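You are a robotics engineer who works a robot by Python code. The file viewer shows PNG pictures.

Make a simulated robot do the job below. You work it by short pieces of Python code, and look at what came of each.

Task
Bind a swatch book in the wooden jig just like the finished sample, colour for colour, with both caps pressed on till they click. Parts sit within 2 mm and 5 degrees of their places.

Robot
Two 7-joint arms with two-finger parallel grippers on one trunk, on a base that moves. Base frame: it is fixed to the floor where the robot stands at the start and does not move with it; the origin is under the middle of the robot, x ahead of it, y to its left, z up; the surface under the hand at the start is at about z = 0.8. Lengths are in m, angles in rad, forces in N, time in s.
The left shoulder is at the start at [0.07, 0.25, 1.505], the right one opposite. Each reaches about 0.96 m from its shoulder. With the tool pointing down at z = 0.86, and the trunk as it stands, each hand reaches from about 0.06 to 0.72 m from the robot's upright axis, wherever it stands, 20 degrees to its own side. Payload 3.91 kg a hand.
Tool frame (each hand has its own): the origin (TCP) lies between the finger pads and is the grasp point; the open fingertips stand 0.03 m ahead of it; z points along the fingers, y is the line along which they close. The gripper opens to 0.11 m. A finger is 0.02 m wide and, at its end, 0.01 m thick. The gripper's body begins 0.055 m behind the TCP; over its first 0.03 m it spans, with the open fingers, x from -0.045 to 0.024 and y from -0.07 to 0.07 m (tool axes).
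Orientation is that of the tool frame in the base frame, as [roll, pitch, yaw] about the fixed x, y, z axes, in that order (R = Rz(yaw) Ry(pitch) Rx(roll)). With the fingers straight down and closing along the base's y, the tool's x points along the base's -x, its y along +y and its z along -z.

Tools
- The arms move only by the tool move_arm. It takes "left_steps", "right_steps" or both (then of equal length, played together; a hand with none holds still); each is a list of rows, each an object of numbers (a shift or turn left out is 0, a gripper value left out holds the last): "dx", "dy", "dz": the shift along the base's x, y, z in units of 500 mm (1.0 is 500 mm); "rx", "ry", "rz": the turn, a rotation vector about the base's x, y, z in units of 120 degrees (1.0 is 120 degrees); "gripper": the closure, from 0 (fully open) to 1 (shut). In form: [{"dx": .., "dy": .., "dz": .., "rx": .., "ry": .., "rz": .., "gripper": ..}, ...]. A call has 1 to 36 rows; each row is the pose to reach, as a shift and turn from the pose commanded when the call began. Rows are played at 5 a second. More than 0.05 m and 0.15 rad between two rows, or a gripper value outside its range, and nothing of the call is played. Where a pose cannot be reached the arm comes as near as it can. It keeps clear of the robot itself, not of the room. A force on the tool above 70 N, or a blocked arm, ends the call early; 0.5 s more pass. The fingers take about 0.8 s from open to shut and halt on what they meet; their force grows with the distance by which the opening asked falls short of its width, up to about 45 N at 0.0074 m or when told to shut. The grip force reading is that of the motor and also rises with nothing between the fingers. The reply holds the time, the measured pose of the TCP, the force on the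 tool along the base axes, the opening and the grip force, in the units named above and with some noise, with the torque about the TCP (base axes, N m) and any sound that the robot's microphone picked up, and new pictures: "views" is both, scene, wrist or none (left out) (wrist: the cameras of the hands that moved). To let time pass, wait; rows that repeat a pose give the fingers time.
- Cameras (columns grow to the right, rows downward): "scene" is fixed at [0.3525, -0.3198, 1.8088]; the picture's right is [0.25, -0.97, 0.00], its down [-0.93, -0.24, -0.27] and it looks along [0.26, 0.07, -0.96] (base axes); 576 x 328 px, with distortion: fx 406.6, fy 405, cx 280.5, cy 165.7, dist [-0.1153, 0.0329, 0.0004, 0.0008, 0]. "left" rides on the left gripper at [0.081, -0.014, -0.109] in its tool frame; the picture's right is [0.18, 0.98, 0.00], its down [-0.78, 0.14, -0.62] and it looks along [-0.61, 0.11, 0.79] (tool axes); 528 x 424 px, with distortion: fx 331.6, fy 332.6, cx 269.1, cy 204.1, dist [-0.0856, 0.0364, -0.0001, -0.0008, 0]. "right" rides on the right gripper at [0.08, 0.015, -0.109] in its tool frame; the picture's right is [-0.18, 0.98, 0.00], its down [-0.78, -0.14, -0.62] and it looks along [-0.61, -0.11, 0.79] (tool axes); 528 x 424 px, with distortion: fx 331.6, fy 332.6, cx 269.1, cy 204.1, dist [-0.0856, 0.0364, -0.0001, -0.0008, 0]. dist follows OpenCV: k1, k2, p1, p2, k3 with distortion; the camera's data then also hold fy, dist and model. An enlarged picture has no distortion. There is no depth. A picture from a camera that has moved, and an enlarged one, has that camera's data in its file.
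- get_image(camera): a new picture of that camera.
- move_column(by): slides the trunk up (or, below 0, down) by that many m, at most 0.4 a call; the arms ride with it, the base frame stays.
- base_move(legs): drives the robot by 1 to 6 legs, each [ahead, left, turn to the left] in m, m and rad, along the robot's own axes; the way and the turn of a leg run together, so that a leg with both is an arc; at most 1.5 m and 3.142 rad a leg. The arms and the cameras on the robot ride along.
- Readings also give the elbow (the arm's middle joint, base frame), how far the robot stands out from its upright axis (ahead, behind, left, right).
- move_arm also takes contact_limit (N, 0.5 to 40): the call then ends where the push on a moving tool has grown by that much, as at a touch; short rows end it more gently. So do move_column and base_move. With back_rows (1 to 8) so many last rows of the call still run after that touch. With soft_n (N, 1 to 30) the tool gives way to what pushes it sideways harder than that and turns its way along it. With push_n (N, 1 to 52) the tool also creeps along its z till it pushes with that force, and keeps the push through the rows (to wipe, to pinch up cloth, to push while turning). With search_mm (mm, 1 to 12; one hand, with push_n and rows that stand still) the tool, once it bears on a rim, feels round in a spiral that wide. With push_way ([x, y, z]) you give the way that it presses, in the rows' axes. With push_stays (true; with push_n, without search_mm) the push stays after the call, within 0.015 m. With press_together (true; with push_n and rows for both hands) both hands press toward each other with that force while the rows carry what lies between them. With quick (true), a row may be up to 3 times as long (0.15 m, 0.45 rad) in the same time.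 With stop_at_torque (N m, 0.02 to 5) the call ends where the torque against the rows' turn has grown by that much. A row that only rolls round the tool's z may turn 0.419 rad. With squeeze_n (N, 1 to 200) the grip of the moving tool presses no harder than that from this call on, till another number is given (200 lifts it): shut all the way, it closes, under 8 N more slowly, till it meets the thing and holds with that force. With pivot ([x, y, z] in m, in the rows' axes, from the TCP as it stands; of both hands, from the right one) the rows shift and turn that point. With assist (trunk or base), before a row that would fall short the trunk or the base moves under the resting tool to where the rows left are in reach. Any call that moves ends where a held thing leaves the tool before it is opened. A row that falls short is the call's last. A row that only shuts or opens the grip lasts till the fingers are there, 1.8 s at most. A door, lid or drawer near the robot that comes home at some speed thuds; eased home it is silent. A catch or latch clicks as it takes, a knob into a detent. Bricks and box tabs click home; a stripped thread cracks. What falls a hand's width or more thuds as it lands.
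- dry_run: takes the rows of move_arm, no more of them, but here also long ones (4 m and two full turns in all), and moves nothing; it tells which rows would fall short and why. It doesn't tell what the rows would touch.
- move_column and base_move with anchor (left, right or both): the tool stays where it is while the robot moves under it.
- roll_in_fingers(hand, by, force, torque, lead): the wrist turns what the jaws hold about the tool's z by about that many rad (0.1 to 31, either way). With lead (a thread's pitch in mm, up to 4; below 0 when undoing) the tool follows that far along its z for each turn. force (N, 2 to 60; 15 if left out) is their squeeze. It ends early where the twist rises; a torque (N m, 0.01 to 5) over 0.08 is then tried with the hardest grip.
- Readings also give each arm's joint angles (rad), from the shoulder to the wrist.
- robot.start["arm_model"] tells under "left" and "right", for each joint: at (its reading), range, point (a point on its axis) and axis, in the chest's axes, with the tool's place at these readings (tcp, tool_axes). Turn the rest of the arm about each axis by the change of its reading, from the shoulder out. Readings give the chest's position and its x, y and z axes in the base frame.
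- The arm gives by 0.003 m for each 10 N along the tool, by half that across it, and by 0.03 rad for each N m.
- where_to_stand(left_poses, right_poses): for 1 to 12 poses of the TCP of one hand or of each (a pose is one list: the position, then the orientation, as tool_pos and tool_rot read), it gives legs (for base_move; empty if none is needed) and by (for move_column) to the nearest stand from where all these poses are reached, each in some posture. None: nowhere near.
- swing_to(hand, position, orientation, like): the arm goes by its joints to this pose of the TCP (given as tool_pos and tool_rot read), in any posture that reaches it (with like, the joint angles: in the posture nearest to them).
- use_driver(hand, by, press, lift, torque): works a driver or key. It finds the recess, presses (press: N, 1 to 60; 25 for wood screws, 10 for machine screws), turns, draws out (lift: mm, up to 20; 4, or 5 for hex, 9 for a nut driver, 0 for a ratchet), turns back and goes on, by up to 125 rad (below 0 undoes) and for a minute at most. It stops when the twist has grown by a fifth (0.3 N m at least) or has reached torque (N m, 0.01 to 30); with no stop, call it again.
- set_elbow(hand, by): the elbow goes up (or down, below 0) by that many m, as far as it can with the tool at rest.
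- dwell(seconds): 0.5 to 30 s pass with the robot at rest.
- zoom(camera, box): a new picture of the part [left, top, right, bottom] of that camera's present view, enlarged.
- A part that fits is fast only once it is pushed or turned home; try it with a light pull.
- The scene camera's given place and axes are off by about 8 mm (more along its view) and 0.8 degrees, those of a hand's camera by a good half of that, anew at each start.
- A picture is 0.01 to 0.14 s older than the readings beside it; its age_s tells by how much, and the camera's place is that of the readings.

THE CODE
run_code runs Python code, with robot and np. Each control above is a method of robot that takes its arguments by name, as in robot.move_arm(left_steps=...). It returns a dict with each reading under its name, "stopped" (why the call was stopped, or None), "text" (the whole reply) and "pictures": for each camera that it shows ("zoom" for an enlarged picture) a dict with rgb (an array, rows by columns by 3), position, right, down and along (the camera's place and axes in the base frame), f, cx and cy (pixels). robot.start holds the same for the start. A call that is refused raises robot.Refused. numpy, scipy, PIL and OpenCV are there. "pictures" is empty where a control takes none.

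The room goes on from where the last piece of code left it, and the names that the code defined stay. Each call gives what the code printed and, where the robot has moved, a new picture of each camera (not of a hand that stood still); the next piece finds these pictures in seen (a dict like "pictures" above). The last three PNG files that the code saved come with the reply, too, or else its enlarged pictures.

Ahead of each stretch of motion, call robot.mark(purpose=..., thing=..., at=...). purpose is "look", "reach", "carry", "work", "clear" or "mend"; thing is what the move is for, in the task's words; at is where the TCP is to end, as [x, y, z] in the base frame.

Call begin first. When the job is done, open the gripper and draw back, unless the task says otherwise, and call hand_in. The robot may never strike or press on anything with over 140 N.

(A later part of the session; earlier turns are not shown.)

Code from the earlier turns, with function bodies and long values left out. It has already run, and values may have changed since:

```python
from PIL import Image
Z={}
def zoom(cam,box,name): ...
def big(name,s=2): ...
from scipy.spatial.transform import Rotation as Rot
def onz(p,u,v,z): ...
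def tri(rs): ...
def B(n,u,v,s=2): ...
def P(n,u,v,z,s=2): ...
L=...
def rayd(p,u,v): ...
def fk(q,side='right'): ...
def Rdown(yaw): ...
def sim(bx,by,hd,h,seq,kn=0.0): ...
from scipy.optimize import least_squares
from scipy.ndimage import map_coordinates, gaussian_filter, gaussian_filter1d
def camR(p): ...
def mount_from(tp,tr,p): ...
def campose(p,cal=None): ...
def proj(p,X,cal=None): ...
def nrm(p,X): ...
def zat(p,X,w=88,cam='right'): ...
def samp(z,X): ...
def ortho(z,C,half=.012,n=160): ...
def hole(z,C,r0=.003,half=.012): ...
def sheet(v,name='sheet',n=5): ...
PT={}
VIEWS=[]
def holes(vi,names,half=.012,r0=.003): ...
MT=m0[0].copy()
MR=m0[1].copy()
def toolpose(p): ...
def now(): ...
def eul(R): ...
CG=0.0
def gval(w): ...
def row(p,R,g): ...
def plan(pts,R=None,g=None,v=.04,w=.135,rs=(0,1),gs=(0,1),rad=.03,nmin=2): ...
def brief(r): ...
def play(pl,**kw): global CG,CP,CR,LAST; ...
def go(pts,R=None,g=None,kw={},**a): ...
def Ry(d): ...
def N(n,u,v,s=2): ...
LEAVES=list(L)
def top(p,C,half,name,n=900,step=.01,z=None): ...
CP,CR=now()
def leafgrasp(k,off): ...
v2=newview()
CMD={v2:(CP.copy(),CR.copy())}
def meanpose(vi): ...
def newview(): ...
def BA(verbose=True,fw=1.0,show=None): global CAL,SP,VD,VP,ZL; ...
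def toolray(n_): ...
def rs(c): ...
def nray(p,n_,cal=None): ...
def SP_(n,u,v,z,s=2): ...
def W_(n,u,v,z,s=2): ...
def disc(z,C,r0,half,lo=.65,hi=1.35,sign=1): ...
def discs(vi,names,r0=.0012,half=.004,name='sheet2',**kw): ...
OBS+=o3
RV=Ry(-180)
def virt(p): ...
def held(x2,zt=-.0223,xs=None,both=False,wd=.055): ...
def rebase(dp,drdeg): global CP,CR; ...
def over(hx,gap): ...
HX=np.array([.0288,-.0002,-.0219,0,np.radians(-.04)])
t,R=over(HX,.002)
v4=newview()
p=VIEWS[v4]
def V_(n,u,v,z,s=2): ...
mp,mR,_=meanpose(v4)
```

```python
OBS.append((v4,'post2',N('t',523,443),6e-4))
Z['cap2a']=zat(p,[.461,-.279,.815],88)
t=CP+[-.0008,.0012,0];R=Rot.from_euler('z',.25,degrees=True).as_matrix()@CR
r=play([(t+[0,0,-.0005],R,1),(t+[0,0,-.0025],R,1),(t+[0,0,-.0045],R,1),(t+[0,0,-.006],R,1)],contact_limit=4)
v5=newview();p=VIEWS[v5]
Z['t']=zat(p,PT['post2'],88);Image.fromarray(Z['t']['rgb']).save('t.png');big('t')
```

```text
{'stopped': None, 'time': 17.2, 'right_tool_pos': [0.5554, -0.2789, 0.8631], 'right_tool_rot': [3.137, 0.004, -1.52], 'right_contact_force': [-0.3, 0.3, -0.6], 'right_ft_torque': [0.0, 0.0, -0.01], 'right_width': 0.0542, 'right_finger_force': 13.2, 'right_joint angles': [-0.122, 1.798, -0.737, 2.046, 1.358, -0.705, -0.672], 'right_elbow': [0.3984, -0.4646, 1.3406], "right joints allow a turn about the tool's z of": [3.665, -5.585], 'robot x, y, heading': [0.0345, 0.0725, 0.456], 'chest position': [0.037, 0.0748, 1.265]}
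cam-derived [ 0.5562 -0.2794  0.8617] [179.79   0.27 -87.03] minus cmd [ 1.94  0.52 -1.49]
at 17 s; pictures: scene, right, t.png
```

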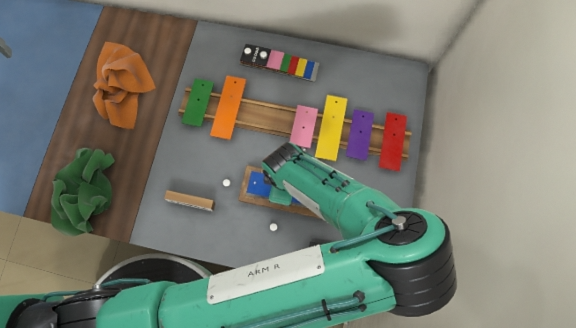

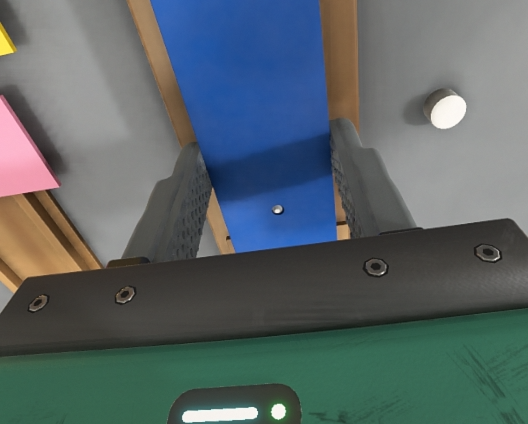

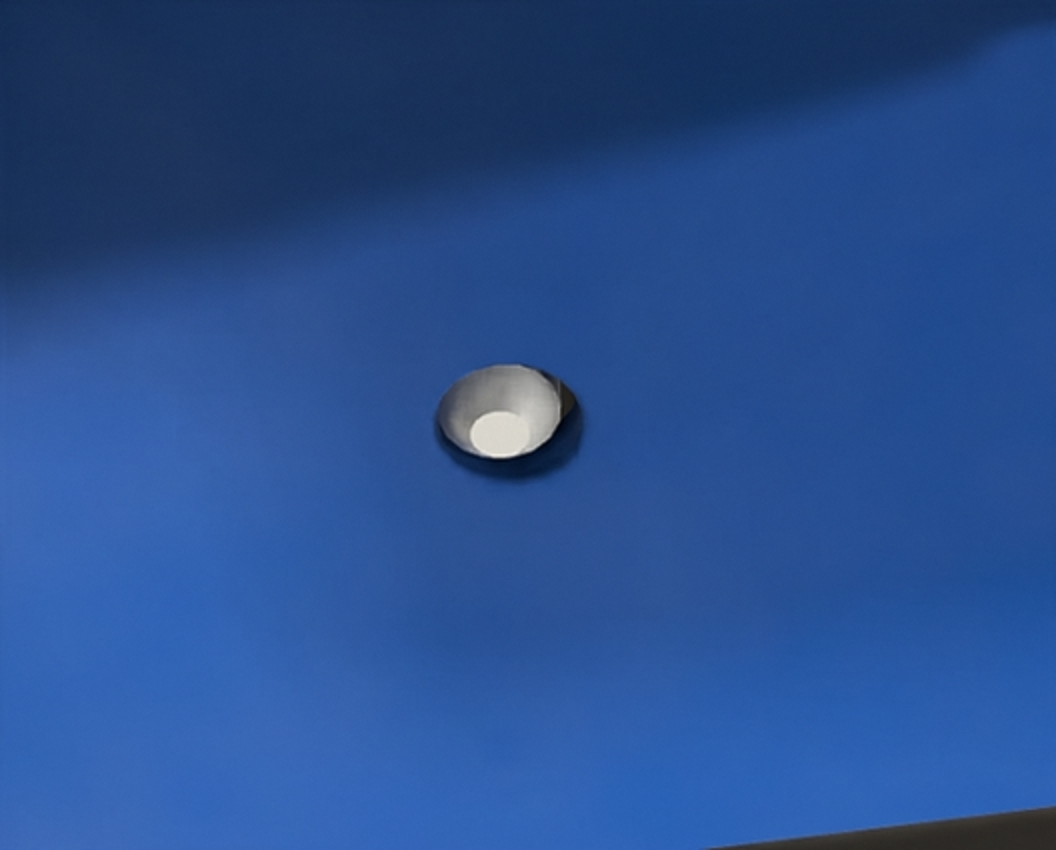

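```python
OBS.append((v5,'post2',N('t',499,434),4e-4))
Z['cap2b']=zat(p,[.461,-.279,.815],88)
t=CP+[.0003,0,0];t[2]=.8475
r=go([t],v=.005,kw=dict(contact_limit=4))
v6=newview();p=VIEWS[v6]
Z['t']=zat(p,PT['post2'],200);Image.fromarray(Z['t']['rgb']).save('t.png');big('t')
```

```text
{'stopped': "stopped in row 5 (right hand): the force on the tool changed by as much as was asked; the commanded pose now lies on the row's line, as far along as the tool got", 'time': 18.9, 'right_tool_pos': [0.5564, -0.2785, 0.8488], 'right_tool_rot': [3.137, 0.002, -1.52], 'right_contact_force': [-0.4, -1.3, 1.0], 'right_ft_torque': [0.01, -0.06, -0.02], 'right_width': 0.0542, 'right_finger_force': 13.1, 'right_joint angles': [-0.133, 1.756, -0.728, 2.021, 1.325, -0.719, -0.663], 'right_elbow': [0.3991, -0.4623, 1.3228], "right joints allow a turn about the tool's z of": [3.665, -5.585], 'robot x, y, heading': [0.0345, 0.0725, 0.456], 'chest position': [0.0368, 0.0749, 1.265], 'stopped in row 5 (right hand)': "the force on the tool changed by as much as was asked; the commanded pose now lies on the row's line, as far along as the tool got"}
cam-derived [ 0.5557 -0.2794  0.8485] [179.7    0.12 -86.99] minus cmd [1.13 0.55 0.98]
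at 19 s; pictures: scene, right, t.png
```

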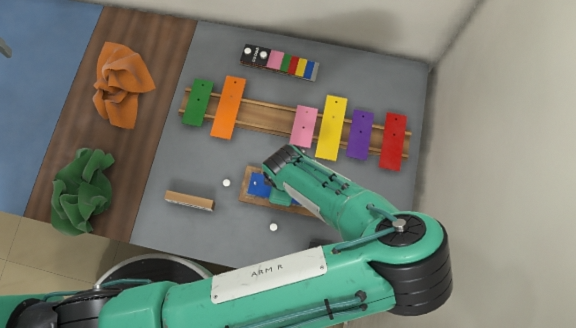

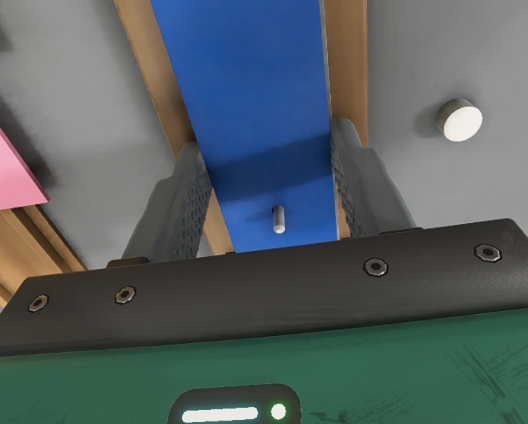

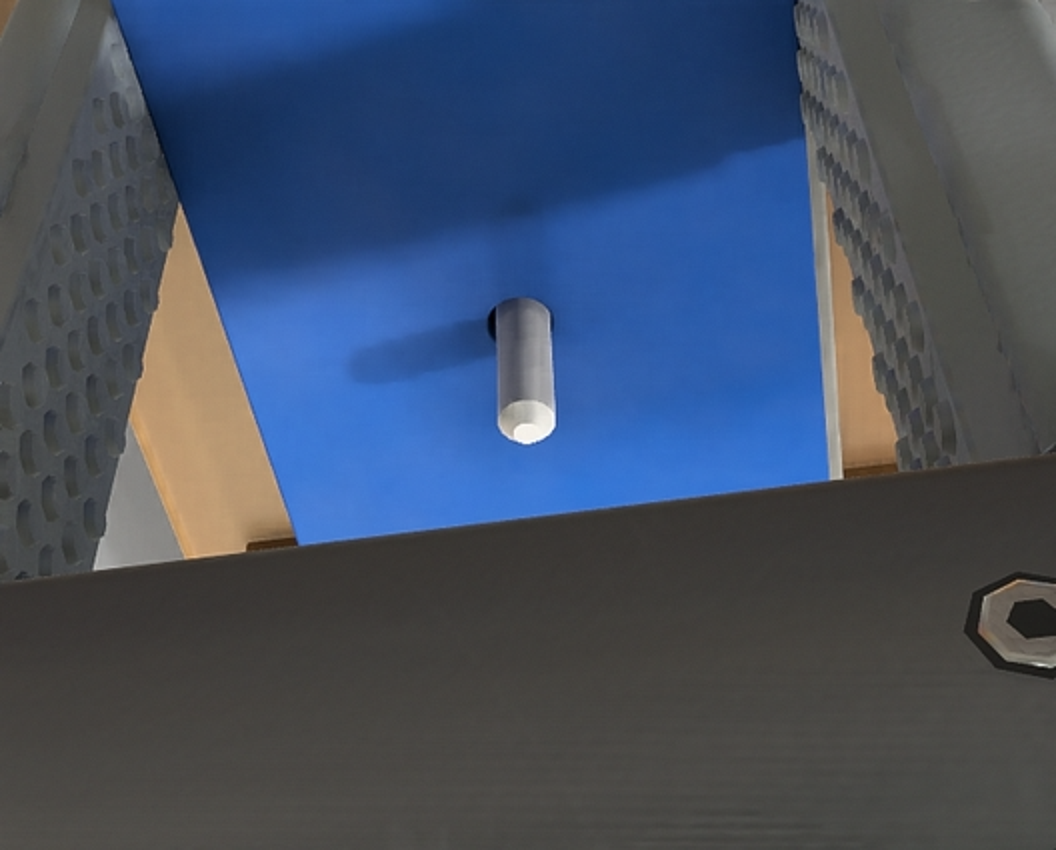

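```python
b=V_('t',524.5,323,HX[2]);f=least_squares(lambda z:(V_('t',527,433,z[0])-b)[:2]*1e3,[-.007]);print('tip z in tool',f.x,b)
OBS+=discs(v6,['post2'])
Z['cap2c']=zat(p,[.461,-.279,.815],88)
CP=np.array([t[0],t[1],.8487])
robot.mark(purpose='clear',thing='blue leaf',at=[float(CP[0]),float(CP[1]),0.885])
g=gval(.064)
r=play([(CP+[0,0,.0004],CR,g),(CP+[0,0,.0004],CR,g),(CP+[0,0,.001],CR,g),(CP+[0,0,.012],CR,g),(CP+[0,0,.028],CR,g),(CP+[0,0,.038],CR,g)])
v7=newview();p=VIEWS[v7]
Z['t']=zat(p,PT['post2']+[0,.015,-.01],150);Image.fromarray(Z['t']['rgb']).save('t.png');big('t')
o7=discs(v7,['post1','post2'])
```

```text
tip z in tool [-0.0068] [ 0.0288  0.0002 -0.0219]
post2 [ 0.554  -0.251   0.8423] d [0.05 1.34] r 1.21 res 0.016
{'stopped': None, 'time': 20.8, 'right_tool_pos': [0.5553, -0.2801, 0.8869], 'right_tool_rot': [3.137, 0.002, -1.52], 'right_contact_force': [0.3, 0.2, 0.1], 'right_ft_torque': [0.03, -0.01, -0.01], 'right_width': 0.064, 'right_finger_force': 0.1, 'right_joint angles': [-0.098, 1.862, -0.747, 2.077, 1.417, -0.693, -0.693], 'right_elbow': [0.3957, -0.4565, 1.3642], "right joints allow a turn about the tool's z of": [3.665, -2.269], 'robot x, y, heading': [0.0345, 0.0725, 0.456], 'chest position': [0.0368, 0.075, 1.265]}
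cam-derived [ 0.5557 -0.2801  0.8862] [179.74   0.17 -87.04] minus cmd [ 1.15 -0.17 -0.55]
post1 [ 0.5533 -0.2058  0.8423] d [1.5  1.62] r 1.22 res 0.017
post2 [ 0.5554 -0.2507  0.8423] d [1.48 1.73] r 1.33 res 0.049
at 21 s; pictures: scene, right, t.png, sheet2.png
```

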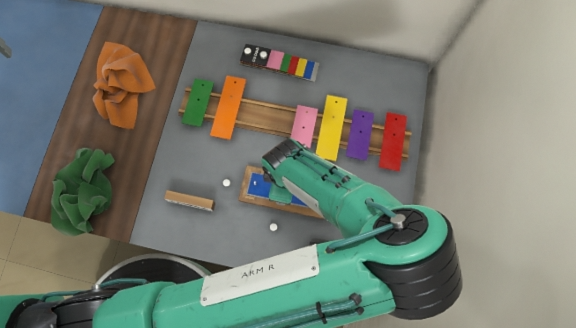

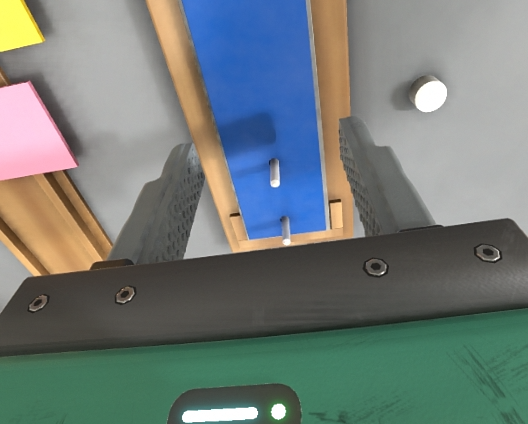

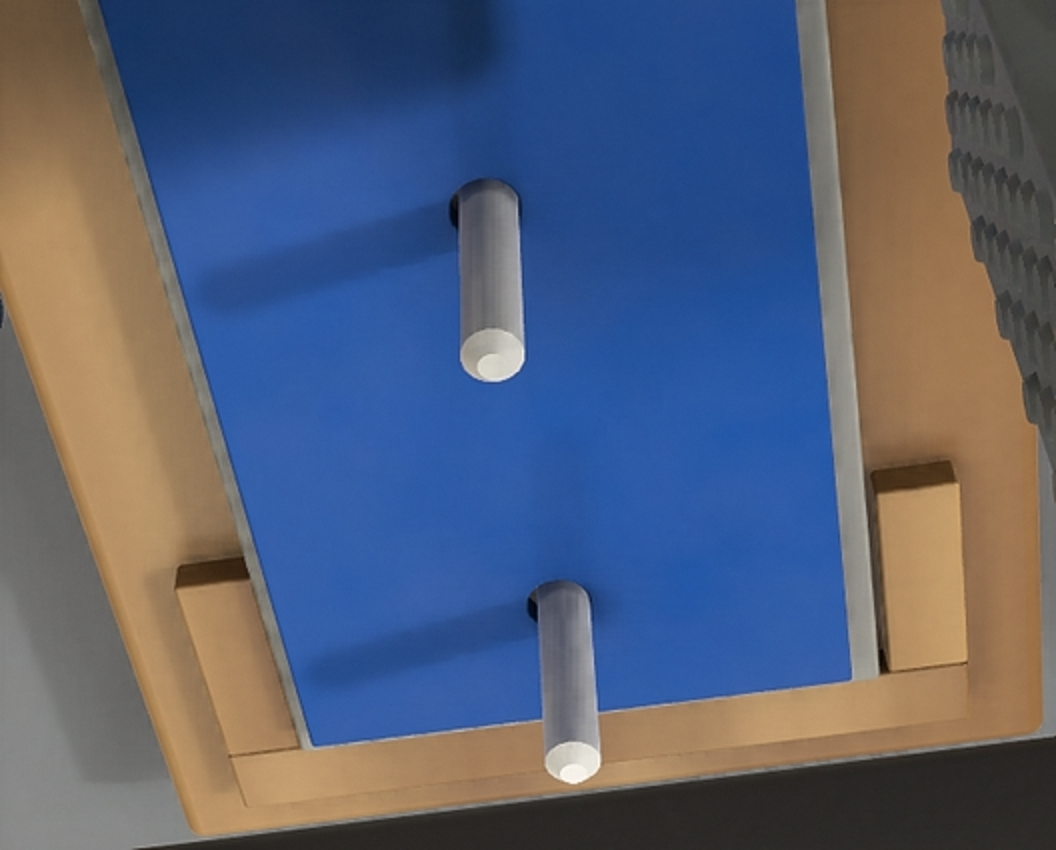

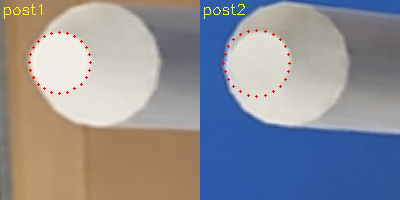

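```python
OBS=[o for o in OBS if not(o[1].startswith('post') and o[0] in (v4,))]+o7
BA(show=['post','yellow'])
def heightdiff(n,tip,foot,z0):
    a=W_(n,*tip,z0);f=least_squares(lambda z:(W_(n,*foot,z[0])-a)[:2]*1e3,[z0-.02]);return (z0-f.x[0])*1e3
print('post above blue',heightdiff('t',(493,367),(489,204),PT['post2'][2]),heightdiff('t',(573,773),(564,601),PT['post2'][2]))
for i in CMD: print(i,((VP[i][0]-CMD[i][0])*1e3).round(2),np.degrees(Rot.from_matrix(VP[i][1]@CMD[i][1].T).as_rotvec()).round(2))
RA=np.radians(2.8);ra=np.array([np.cos(RA),np.sin(RA),0]);rb=np.array([-np.sin(RA),np.cos(RA),0]);RC=PT['blue2']-ra*.041
for k in LEAVES: print(k,'hole2 from rack centre',(PT[k+'2']-RC)@ra*1e3,(PT[k+'2']-RC)@rb*1e3)
```

```text
cal [ 0.25  2.29  9.24 -5.46  0.5  -2.4 ] sd [0.27 0.23 0.33 1.23 1.53 1.42] sp,zl,a [ 44.92 812.64   9.82] [0.06 0.43 0.14]
rms obs 0.30 max 0.98 (7, 'post2') finger rms 1.2
view d [[-0.   -0.   -0.   -0.    0.    0.  ]
 [-0.16  0.15  0.11  0.06  0.03  0.04]
 [ 0.24 -0.21 -0.18 -0.06 -0.02 -0.06]
 [-0.59 -0.57 -0.12  0.08  0.22  0.39]]
post1 [ 0.5525 -0.2069  0.8433] [0.21 0.38 0.47]
post2 [ 0.5545 -0.2518  0.8433] [0.19 0.35 0.47]
yellow1 [ 0.827  -0.353   0.8126] [0.32 0.37 0.43]
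yellow2 [ 0.7822 -0.355   0.8126] [0.3  0.33 0.43]
post above blue 24.062138332756277 23.26809177325595
2 [ 0.05  0.47 -0.12] [ 0.11 -0.1  -0.08]
3 [0.27 0.42 0.22] [-0.02  0.06 -0.04]
4 [ 1.61 -0.59 -0.31] [ 0.17  0.16 -0.31]
5 [ 1.36  0.94 -0.68] [ 0.24  0.25 -0.06]
6 [ 0.57  0.24 -0.02] [ 0.1   0.29 -0.05]
7 [ 0.33 -0.72 -0.29] [ 0.13  0.28 -0.04]
green hole2 from rack centre 7.6798882393906025 170.95626809783698
orange hole2 from rack centre 33.60438686543612 86.31992483935615
blue hole2 from rack centre 40.99999999999997 2.7128122691924486e-15
pink hole2 from rack centre -12.945304606445497 -120.23207527353986
yellow hole2 from rack centre 32.49722582096765 -191.90398076221152
purple hole2 from rack centre 6.430647007573588 -268.62084835647
red hole2 from rack centre 19.53409580842163 -358.83680869596145
at 21 s; pictures: none, as the robot has not moved
```

```python
def graspat(k,s):
    a=PT[k+'1']-PT[k+'2'];a[2]=0;a/=np.linalg.norm(a);off=(PT[k+'2']-RC)@ra-s
    g=PT[k+'2']-a*off;g[2]=ZL+.0238;return g,np.degrees(np.arctan2(a[1],a[0])),off
g,yw,off=graspat('yellow',.012);g-=rb*.0008;print(g,yw,off)
robot.mark(purpose='reach',thing='yellow leaf',at=[float(x) for x in g])
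r=go([g+[0,0,.052],g+[0,0,.018]],Ry(yw-180),rs=(0,.88))
v8=newview();o8=holes(v8,['yellow1','yellow2','pink1','pink2','purple1','purple2','red1','red2'])
```

```text
[ 0.7617 -0.3568  0.8364] 2.6193513911701283 0.020497225820967652
{'stopped': None, 'time': 24.1, 'right_tool_pos': [0.7635, -0.3549, 0.8537], 'right_tool_rot': [-3.14, 0.003, -3.099], 'right_contact_force': [-0.3, 0.5, 0.2], 'right_ft_torque': [-0.05, -0.02, 0.0], 'right_width': 0.064, 'right_finger_force': 0.1, 'right_joint angles': [0.229, 1.278, -0.44, 1.288, 1.34, -1.3, 0.257], 'right_elbow': [0.4128, -0.442, 1.149], "right joints allow a turn about the tool's z of": [2.793, -3.142], 'robot x, y, heading': [0.0345, 0.0725, 0.456], 'chest position': [0.0372, 0.0749, 1.2651]}
cam-derived [ 0.7616 -0.3567  0.8541] [-179.82    0.07 -177.54] minus cmd [-0.1   0.06 -0.31]
yellow1 [ 0.8279 -0.3543  0.8126] d [ 0.92 -1.33] r 3.05 res 0.030
yellow2 [ 0.7826 -0.3564  0.8126] d [ 0.48 -1.35] r 3.02 res 0.019
pink1 [ 0.7785 -0.2844  0.8126] d [ 0.4 -0.8] r 3.05 res 0.023
pink2 [ 0.7333 -0.2864  0.8126] d [-0.01 -0.73] r 3.04 res 0.028
purple1 [ 0.7928 -0.4403  0.8126] d [-11.96  -9.45] r 2.39 res 0.142
purple2 [ 0.7602 -0.4351  0.8126] d [ 0.32 -2.18] r 3.07 res 0.029
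red1 [ 0.8214 -0.5224  0.8117] d [-1.19 -2.02] r 3.06 res 0.032
at 24 s; pictures: scene, right, sheet.png
```

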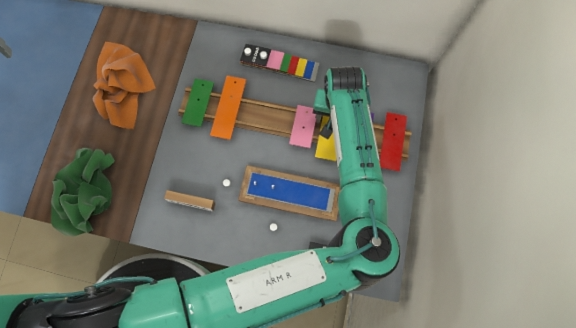

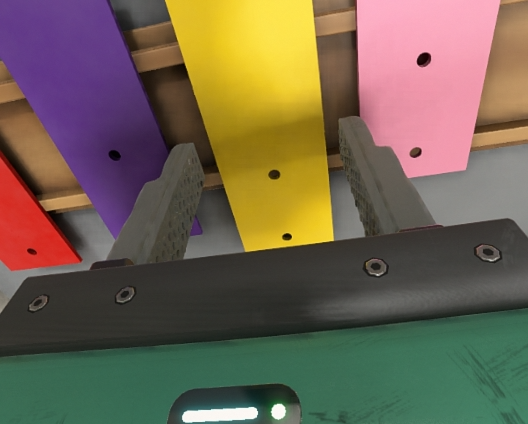

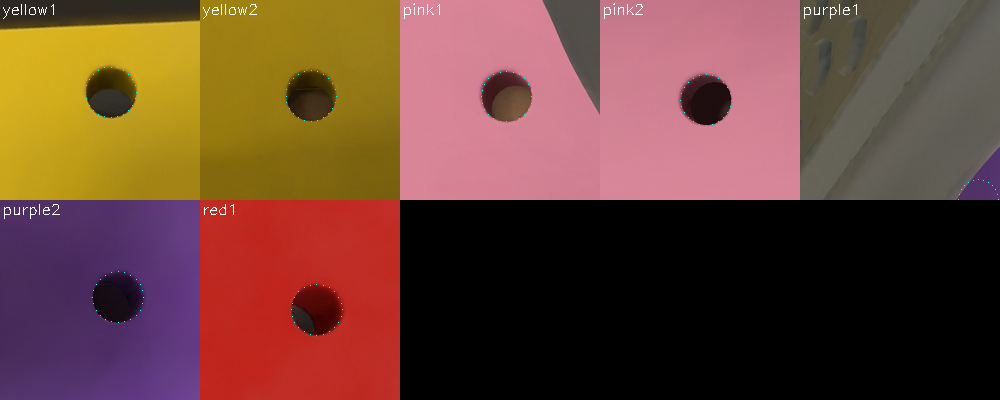

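```python
OBS+=[o for o in o8 if o[1]!='purple1']
g2=g-rb*.001
pl=plan([g2],v=.009)+[(g2,CR,CG),(g2,CR,1.0)]
r=play(pl)
HX=held(off,-.0236)
p=zoom('right',[160,100,370,250],'grip'); big('grip')
```

```text
{'stopped': None, 'time': 26.6, 'right_tool_pos': [0.763, -0.3569, 0.8367], 'right_tool_rot': [-3.139, 0.0, -3.097], 'right_contact_force': [-1.0, 0.4, -0.5], 'right_mean force': [0.06, -0.09, 0.11], 'right_ft_torque': [0.0, -0.02, 0.0], 'right_width': 0.0542, 'right_finger_force': 13.2, 'right_joint angles': [0.236, 1.246, -0.45, 1.253, 1.318, -1.285, 0.241], 'right_elbow': [0.4158, -0.4318, 1.1371], "right joints allow a turn about the tool's z of": [2.793, -3.142], 'robot x, y, heading': [0.0345, 0.0725, 0.456], 'chest position': [0.0374, 0.0749, 1.265]}
cam-derived [ 0.7642 -0.3573  0.8353] [-179.78    0.11 -177.52] minus cmd [ 2.43  0.42 -1.15]
hole [ 0.0204 -0.0002 -0.0236] r 3.08 res 0.056
held hole2 [ 19.71  -0.09 -22.62] pitch,yaw deg [-0.34  0.08] med res 0.16 n out 0 of 54 [-0.   1.3]
at 27 s; pictures: scene, right, sheet3.png, grip.png
```

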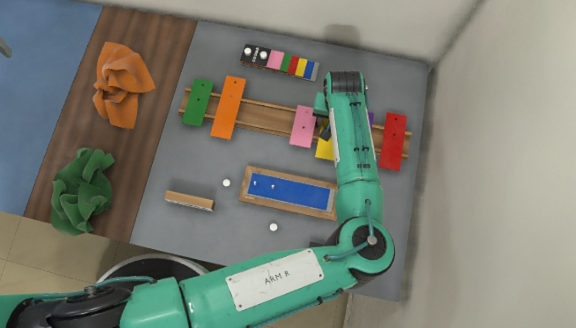

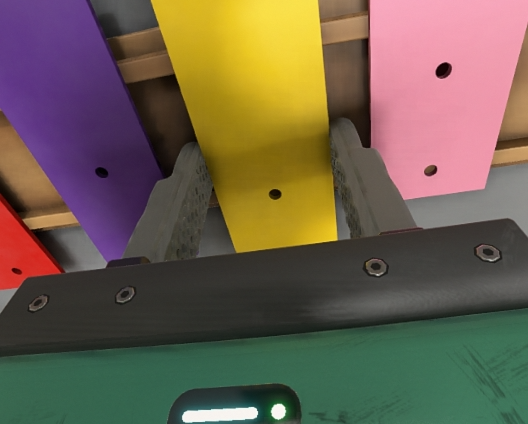

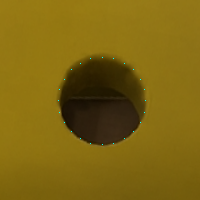

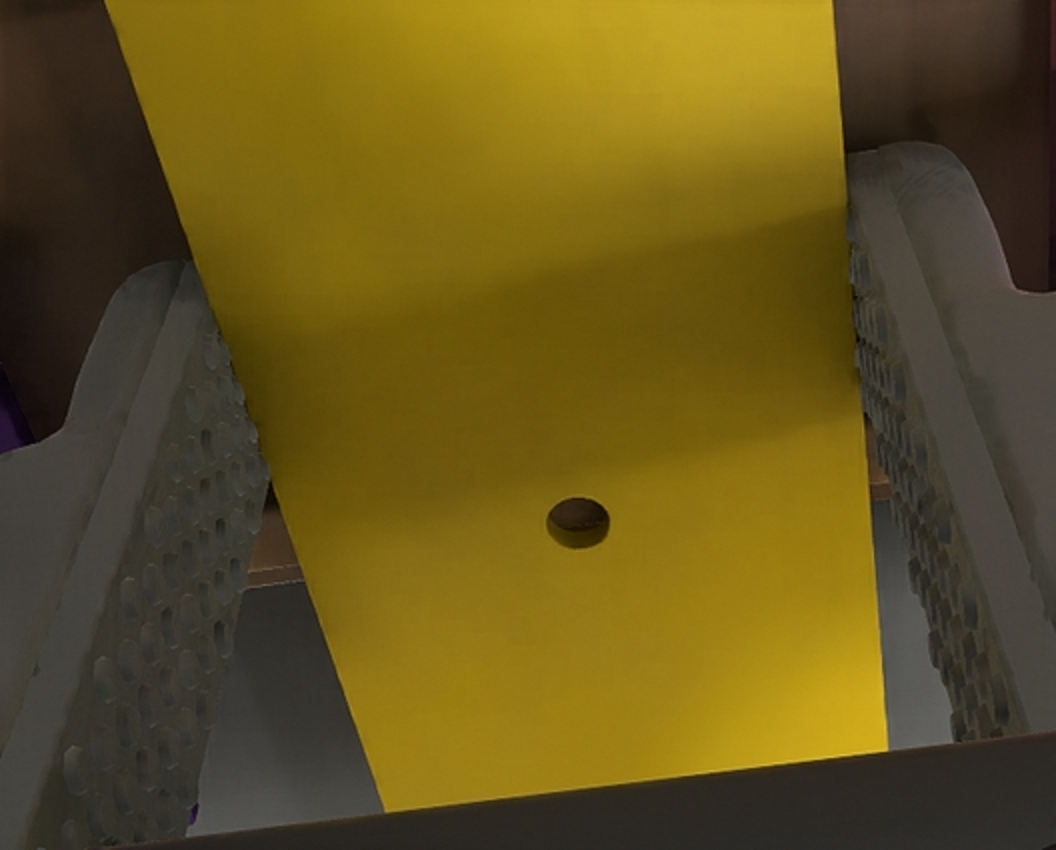

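```python
def unbias(h):
    h=h.copy();h[2]-=.0004;h[0]+=.0003;return h
def look(w=88,X=None,name='t'):
    v=newview();p=VIEWS[v];Z[name]=zat(p,PT['post2'] if X is None else X,w);Image.fromarray(Z[name]['rgb']).save(name+'.png');big(name);return v
def expect(hx,gap,name='t'):
    z=virt(Z[name]);return [((proj(z,hx[:3]+[0,0,dz])+.5)*2-.5).round(0) for dz in (0,-.003-gap)]
def carry(k,hx,gap=.0015,bias=(-.0005,0,0),zc=.892):
    t,R=over(hx,gap);t=t+bias
    robot.mark(purpose='carry',thing=k,at=[float(t[0]),float(t[1]),float(t[2]-.018)])
    a=CP.copy();a[2]=zc;b=t.copy();b[2]=zc
    Lp=np.linalg.norm(a-CP)+np.linalg.norm(b-a)+np.linalg.norm(t-b)
    pl=plan([a,b,t+[0,0,.003]],R,rs=(.03/Lp,1-.02/Lp),rad=.025)+[(t,R,CG)]
    r=play(pl);v=look();print('expected hole, tip px',expect(hx,gap));return v
HX=unbias(HX)
v9=carry('yellow leaf',HX)
h=held(HX[0],HX[2])
```

```text
{'stopped': None, 'time': 30.3, 'right_tool_pos': [0.5555, -0.2703, 0.8697], 'right_tool_rot': [-3.137, 0.0, -1.531], 'right_contact_force': [0.3, -0.1, 0.2], 'right_ft_torque': [0.01, -0.02, -0.01], 'right_width': 0.0542, 'right_finger_force': 12.6, 'right_joint angles': [-0.12, 1.798, -0.714, 2.066, 1.342, -0.728, -0.63], 'right_elbow': [0.3985, -0.4613, 1.3418], "right joints allow a turn about the tool's z of": [3.665, -2.443], 'robot x, y, heading': [0.0345, 0.0725, 0.456], 'chest position': [0.0361, 0.0753, 1.2646]}
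cam-derived [ 0.5552 -0.2711  0.869 ] [-179.96    0.08  -87.66] minus cmd [ 0.4   0.68 -1.8 ]
expected hole, tip px [array([532., 481.]), array([530., 415.])]
hole [ 0.0215  0.0069 -0.023 ] r 4.20 res 0.087
held hole2 [ 21.25  -0.06 -22.67] pitch,yaw deg [-0.33  0.1 ] med res 0.17 n out 1 of 54 [  0.  173.4]
at 30 s; pictures: scene, right, t.png, sheet3.png
```

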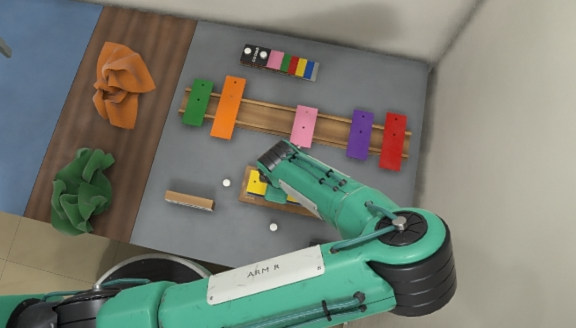

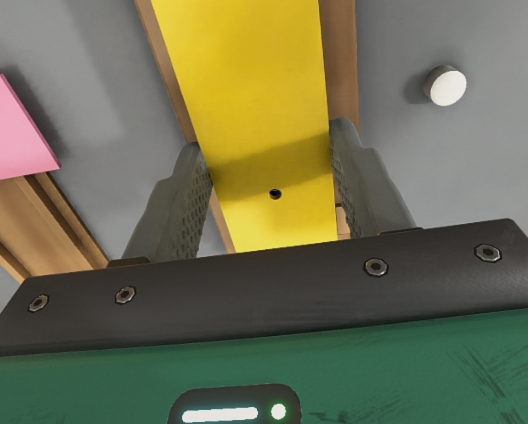

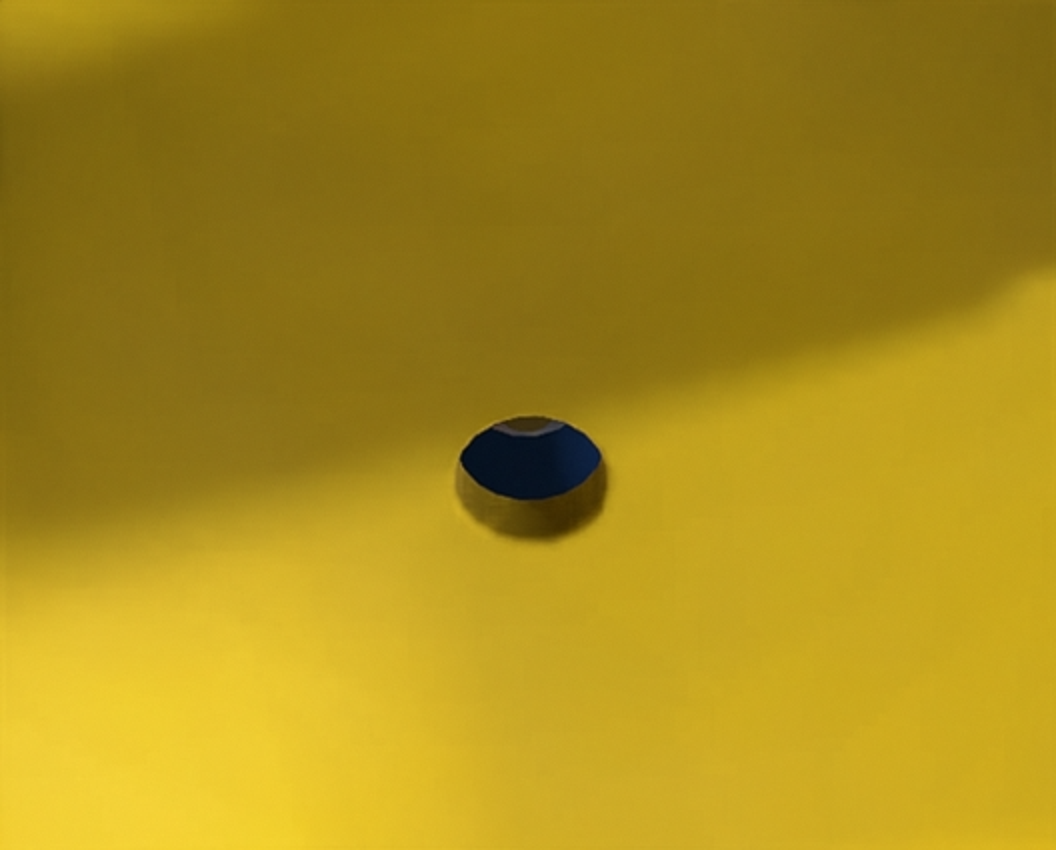

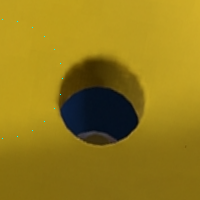

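```python
def lower(d,zend,dyaw=0,lim=6):
    t=CP+np.r_[d,0]*1e-3;R=Rot.from_euler('z',dyaw,degrees=True).as_matrix()@CR;z0=CP[2]
    zs=[z0-.001,z0-.004];n=int(np.ceil((zs[-1]-zend)/.0045));zs+=list(np.linspace(zs[-1],zend,n+1)[1:])
    r=play([(np.r_[t[:2],z],R,CG) for z in zs],contact_limit=lim)
    if r['stopped']: CP[:2]=t[:2];CP[2]=(CP[2]+r['right_tool_pos'][2])/2
    return look(200)
v10=lower([0,-.7],.851,.15)
```

```text
{'stopped': "stopped in row 6 (right hand): the force on the tool changed by as much as was asked; the commanded pose now lies on the row's line, as far along as the tool got", 'time': 32.3, 'right_tool_pos': [0.5563, -0.2712, 0.8523], 'right_tool_rot': [-3.141, 0.002, -1.53], 'right_contact_force': [-1.1, 1.4, 0.4], 'right_ft_torque': [0.06, 0.01, 0.01], 'right_width': 0.0542, 'right_finger_force': 13.4, 'right_joint angles': [-0.134, 1.751, -0.71, 2.035, 1.309, -0.737, -0.634], 'right_elbow': [0.3992, -0.466, 1.321], "right joints allow a turn about the tool's z of": [3.665, -5.585], 'robot x, y, heading': [0.0345, 0.0725, 0.456], 'chest position': [0.0361, 0.0755, 1.2646], 'stopped in row 6 (right hand)': "the force on the tool changed by as much as was asked; the commanded pose now lies on the row's line, as far along as the tool got"}
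cam-derived [ 0.5564 -0.2718  0.8521] [-180.      0.15  -87.51] minus cmd [1.62 0.63 1.09]
at 32 s; pictures: scene, right, t.png
```

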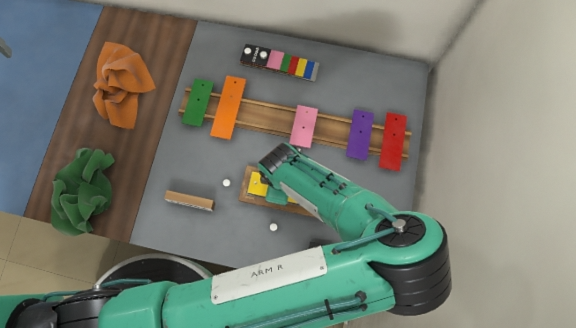

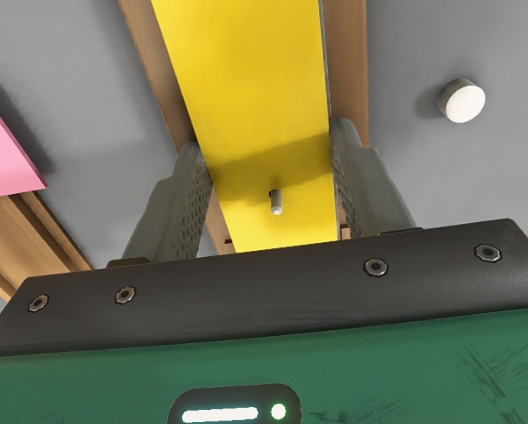

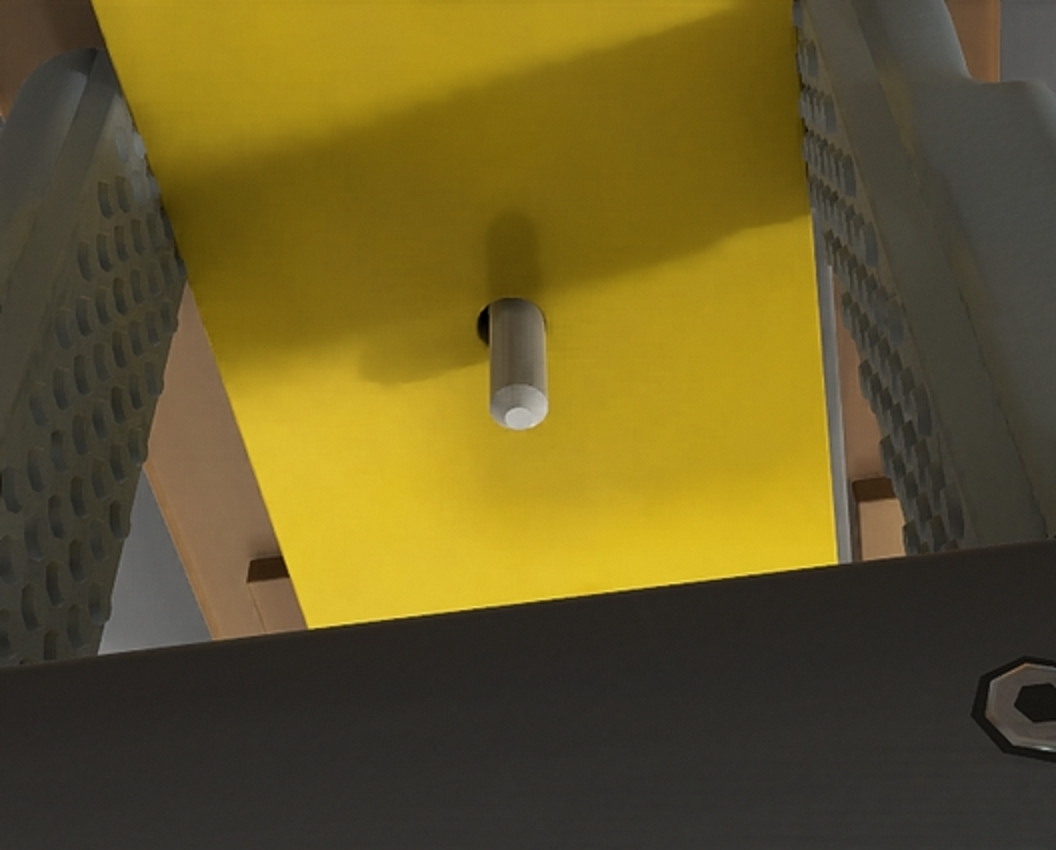

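```python
def release(k,w=.064,zt=.888):
    robot.mark(purpose='clear',thing=k,at=[float(CP[0]),float(CP[1]),zt])
    g=gval(w);h=zt-CP[2]
    r=play([(CP+[0,0,dz],CR,g) for dz in (.0003,.0006,.25*h,.7*h,h)])
    v=look(150,PT['post2']+[0,.015,-.01]);return v,discs(v,['post1','post2'])
OBS+=discs(v10,['post2'])
v11,o11=release('yellow leaf')
```

```text
post2 [ 0.5551 -0.2524  0.8433] d [ 0.54 -0.64] r 1.24 res 0.033
{'stopped': None, 'time': 34.1, 'right_tool_pos': [0.556, -0.2705, 0.8888], 'right_tool_rot': [-3.141, 0.004, -1.53], 'right_contact_force': [-0.4, 0.1, 0.0], 'right_ft_torque': [-0.03, 0.0, 0.01], 'right_width': 0.0643, 'right_finger_force': 0.0, 'right_joint angles': [-0.101, 1.852, -0.724, 2.087, 1.4, -0.716, -0.656], 'right_elbow': [0.3986, -0.4587, 1.362], "right joints allow a turn about the tool's z of": [3.665, -2.269], 'robot x, y, heading': [0.0345, 0.0725, 0.456], 'chest position': [0.0363, 0.0751, 1.2646]}
cam-derived [ 0.5574 -0.2723  0.8866] [179.93   0.21 -87.58] minus cmd [ 2.57  0.12 -1.45]
post1 [ 0.5537 -0.2101  0.8433] d [ 1.2 -3.2] r 1.21 res 0.014
post2 [ 0.5549 -0.2544  0.8433] d [ 0.35 -2.64] r 1.33 res 0.140
at 34 s; pictures: scene, right, t.png, sheet2.png
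```

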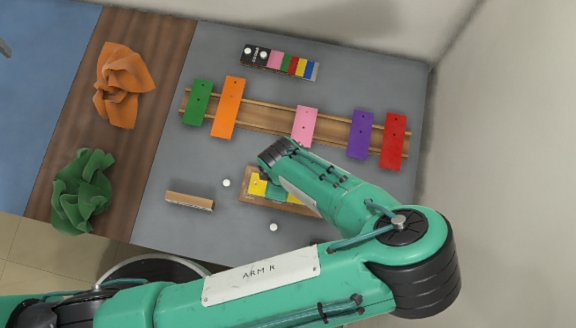

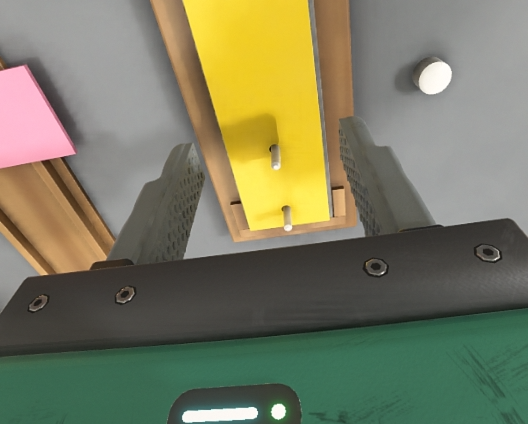

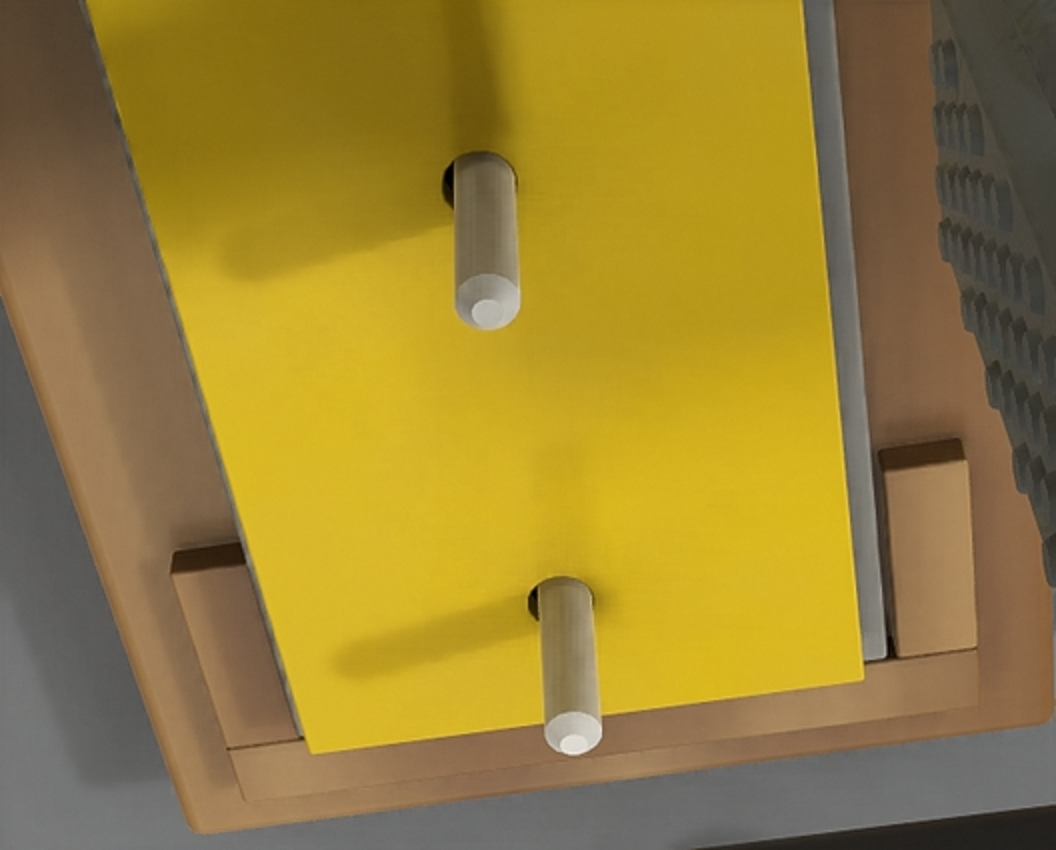

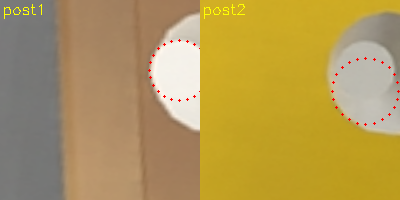

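```python
OBS+=[(v11,'post2',N('t',487,313)),(v11,'post1',N('t',573,744))]
_mp=meanpose
def meanpose(vi):
    p,R,n=_mp(vi)
    if vi in CMD: p=(p*n+CMD[vi][0]*.7)/(n+.7);n+=.7
    return p,R,n*.4
BA(show=['post','red'])
print('post above yellow',heightdiff('t',(487,313),(485,178),PT['post2'][2]),heightdiff('t',(573,744),(566,598),PT['post2'][2]))
for i in CMD: print(i,((VP[i][0]-CMD[i][0])*1e3).round(2),np.degrees(Rot.from_matrix(VP[i][1]@CMD[i][1].T).as_rotvec()).round(2))
PT['red2']=PT['red1']-.045*np.array([np.cos(np.radians(2.65)),np.sin(np.radians(2.65)),0])
g,yw,off=graspat('red',.011);g[2]=ZL+.025;print(g,yw,off)
pl=plan([g+[0,0,.052],g+[0,0,.018]],Ry(yw-180),rs=(0,.88))
print(robot.dry_run(right_steps=[row(*q) for q in pl+[(g,Ry(yw-180),CG)]])['text'])
```

```text
cal [ 0.31  2.34  9.26 -5.2   0.15 -4.1 ] sd [0.25 0.24 0.31 1.34 1.41 1.28] sp,zl,a [ 44.94 812.97   9.81] [0.06 0.45 0.14]
rms obs 0.23 max 0.68 (7, 'post2') finger rms 1.1
view d [[-0.12  0.39 -0.76  0.45  0.44  0.34]
 [ 0.    0.    0.    0.    0.    0.  ]
 [-0.14  0.03  0.01  0.01  0.01  0.03]
 [-0.29  0.48  0.55  0.64  0.16  0.15]]
post1 [ 0.5525 -0.2069  0.8428] [0.21 0.36 0.47]
post2 [ 0.5545 -0.2518  0.8428] [0.19 0.33 0.48]
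red1 [ 0.8204 -0.5187  0.813 ] [0.5  0.64 0.45]
post above yellow 20.523880341579037 19.88820441448791
2 [0.02 0.35 0.16] [ 0.11 -0.11 -0.08]
3 [0.37 0.25 0.25] [-0.03  0.04 -0.09]
4 [ 1.19 -0.44 -0.23] [ 0.17  0.16 -0.31]
5 [ 1.31  0.5  -0.65] [ 0.23  0.25 -0.06]
6 [ 0.58 -0.06 -0.22] [ 0.1   0.29 -0.05]
7 [ 0.28 -1.04 -0.39] [ 0.13  0.28 -0.06]
8 [ 0.5   1.1  -1.15] [-0.1  -0.1  -0.15]
9 [ 0.4   0.79 -1.08] [ 0.05 -0.15 -0.2 ]
10 [1.01 0.73 0.01] [ 0.13 -0.01 -0.25]
11 [1.1  1.25 0.31] [ 0.25  0.04 -0.28]
[ 0.7688 -0.5211  0.838 ] 2.6499999999999875 0.006667533196036472
every row is in reach
at 34 s; pictures: scene
```

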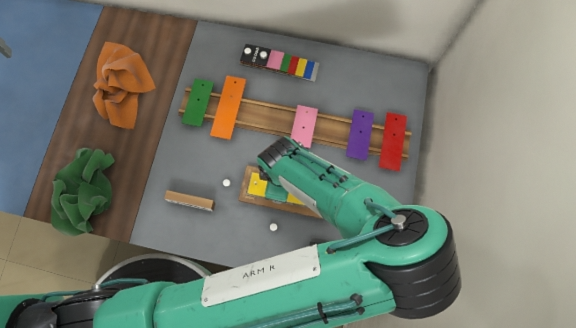

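```python
so=[(k+str(j+1),N(L[k][0],*L[k][2][j])) for k in L for j in (0,1) if any(o[1]==k+str(j+1) for o in OBS)]+[('post1',N('posts',414,314)),('post2',N('posts',705,376))]
f=least_squares(rs,np.zeros(6),x_scale=1e-3);SC=f.x;print(SC,f.fun.std())
print('skirt floor',SP_('wallfoot',343,247,0),SP_('wallfoot',281,650,0),'top',SP_('wallfoot',393,260,0.08),SP_('wallfoot',335,650,0.08))
print('table',SP_('wallfoot',877,362,.797),SP_('corner',394,427,.797))
for z in (1.12,1.15,1.18): print('body',z,SP_('all',737,435,z))
for z in (1.256,1.3): print('wrist',z,SP_('all',785,425,z),SP_('all',915,432,z),SP_('all',850,385,z))
```

```text
[ 0.0015  0.0032 -0.0012 -0.0013  0.0022 -0.0012] 0.2412344581814915
skirt floor [ 0.3603 -0.6289  0.    ] [ 0.205  -0.6371  0.    ] top [ 0.36   -0.6351  0.08  ] [ 0.2166 -0.643   0.08  ]
table [ 0.3619 -0.6155  0.797 ] [ 1.0211 -0.5843  0.797 ]
body 1.12 [ 0.4786 -0.4537  1.12  ]
body 1.15 [ 0.473 -0.448  1.15 ]
body 1.18 [ 0.4674 -0.4423  1.18  ]
wrist 1.256 [ 0.4695 -0.4607  1.256 ] [ 0.4888 -0.5545  1.256 ] [ 0.5116 -0.5026  1.256 ]
wrist 1.3 [ 0.4599 -0.4497  1.3   ] [ 0.4777 -0.5361  1.3   ] [ 0.4987 -0.4882  1.3   ]
at 34 s; pictures: none, as the robot has not moved
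```

```python
rebase([.6,.6,-.3],[.1,0,-.2])
robot.mark(purpose='reach',thing='red leaf',at=[float(x) for x in g])
r=go([g+[0,0,.052],g+[0,0,.018]],Ry(yw-180),rs=(0,.75))
v12=newview();o12=holes(v12,['red1','red2','purple2'],half=.008)
```

```text
{'stopped': None, 'time': 37.7, 'right_tool_pos': [0.7704, -0.5216, 0.8577], 'right_tool_rot': [3.14, -0.008, -3.097], 'right_contact_force': [0.7, -0.3, 0.2], 'right_ft_torque': [-0.01, 0.02, -0.05], 'right_width': 0.0643, 'right_finger_force': 0.1, 'right_joint angles': [0.33, 1.283, -0.469, 0.803, 1.459, -1.295, -0.23], 'right_elbow': [0.4213, -0.4353, 1.1551], "right joints allow a turn about the tool's z of": [3.142, -2.618], 'robot x, y, heading': [0.0345, 0.0726, 0.456], 'chest position': [0.0362, 0.0744, 1.265]}
cam-derived [ 0.77   -0.5218  0.8591] [ 179.8    -0.27 -177.39] minus cmd [ 1.22 -0.7   3.08]
red1 [ 0.8213 -0.5192  0.813 ] d [ 0.92 -0.53] r 3.04 res 0.023
red2 [ 0.7758 -0.5214  0.813 ] d [ 0.41 -0.58] r 3.03 res 0.014
purple2 [ 0.7605 -0.4332  0.813 ] d [0.16 0.12] r 3.05 res 0.022
at 38 s; pictures: scene, right, sheet.png
```

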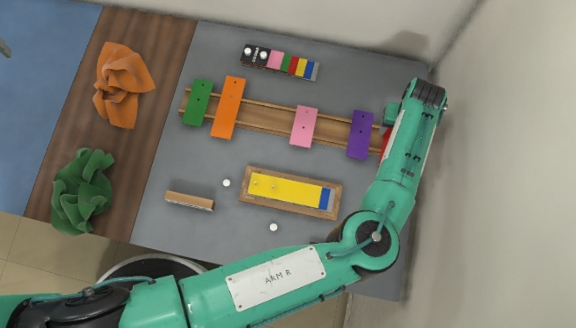

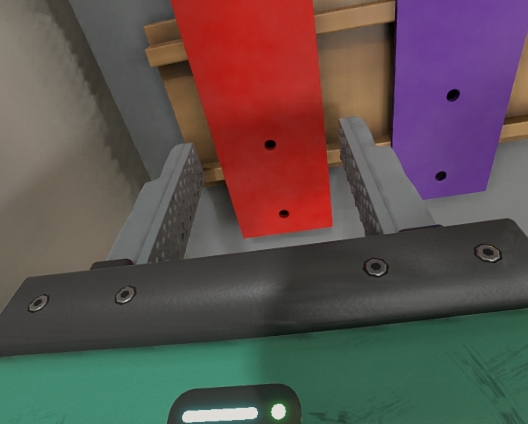

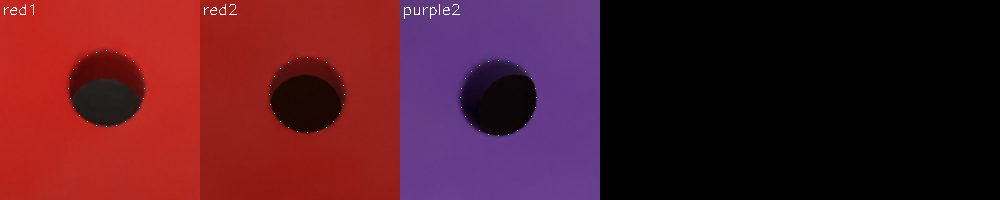

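```python
OBS+=o12
g2=g+[0,0,-.001]
r=play(plan([g2],v=.009)+[(g2,CR,CG),(g2,CR,1.0)])
HX=held(off,-.0245,both=True)
p=zoom('right',[160,100,370,250],'grip'); big('grip')
```

```text
{'stopped': None, 'time': 39.9, 'right_tool_pos': [0.7707, -0.521, 0.8373], 'right_tool_rot': [-3.138, -0.006, -3.096], 'right_contact_force': [0.0, 0.1, 1.1], 'right_mean force': [-0.12, -0.05, 0.22], 'right_ft_torque': [-0.04, 0.08, -0.01], 'right_width': 0.0546, 'right_finger_force': 14.1, 'right_joint angles': [0.342, 1.246, -0.476, 0.766, 1.433, -1.274, -0.244], 'right_elbow': [0.4259, -0.4293, 1.1413], "right joints allow a turn about the tool's z of": [3.316, -2.618], 'robot x, y, heading': [0.0345, 0.0725, 0.456], 'chest position': [0.0363, 0.0745, 1.265]}
cam-derived [ 0.7701 -0.5219  0.8367] [-179.89   -0.32 -177.45] minus cmd [ 1.34 -0.78 -0.31]
hole [ 0.0058 -0.0001 -0.0245] r 2.99 res 0.020
hole [ 0.0509 -0.0001 -0.0245] r 3.02 res 0.027
held hole2 [  6.37  -0.12 -25.33] pitch,yaw deg [-0.34 -0.06] med res 0.26 n out 2 of 56 [-2.6 -0.7  0.9 -0.7]
at 40 s; pictures: scene, right, sheet3.png, grip.png
```

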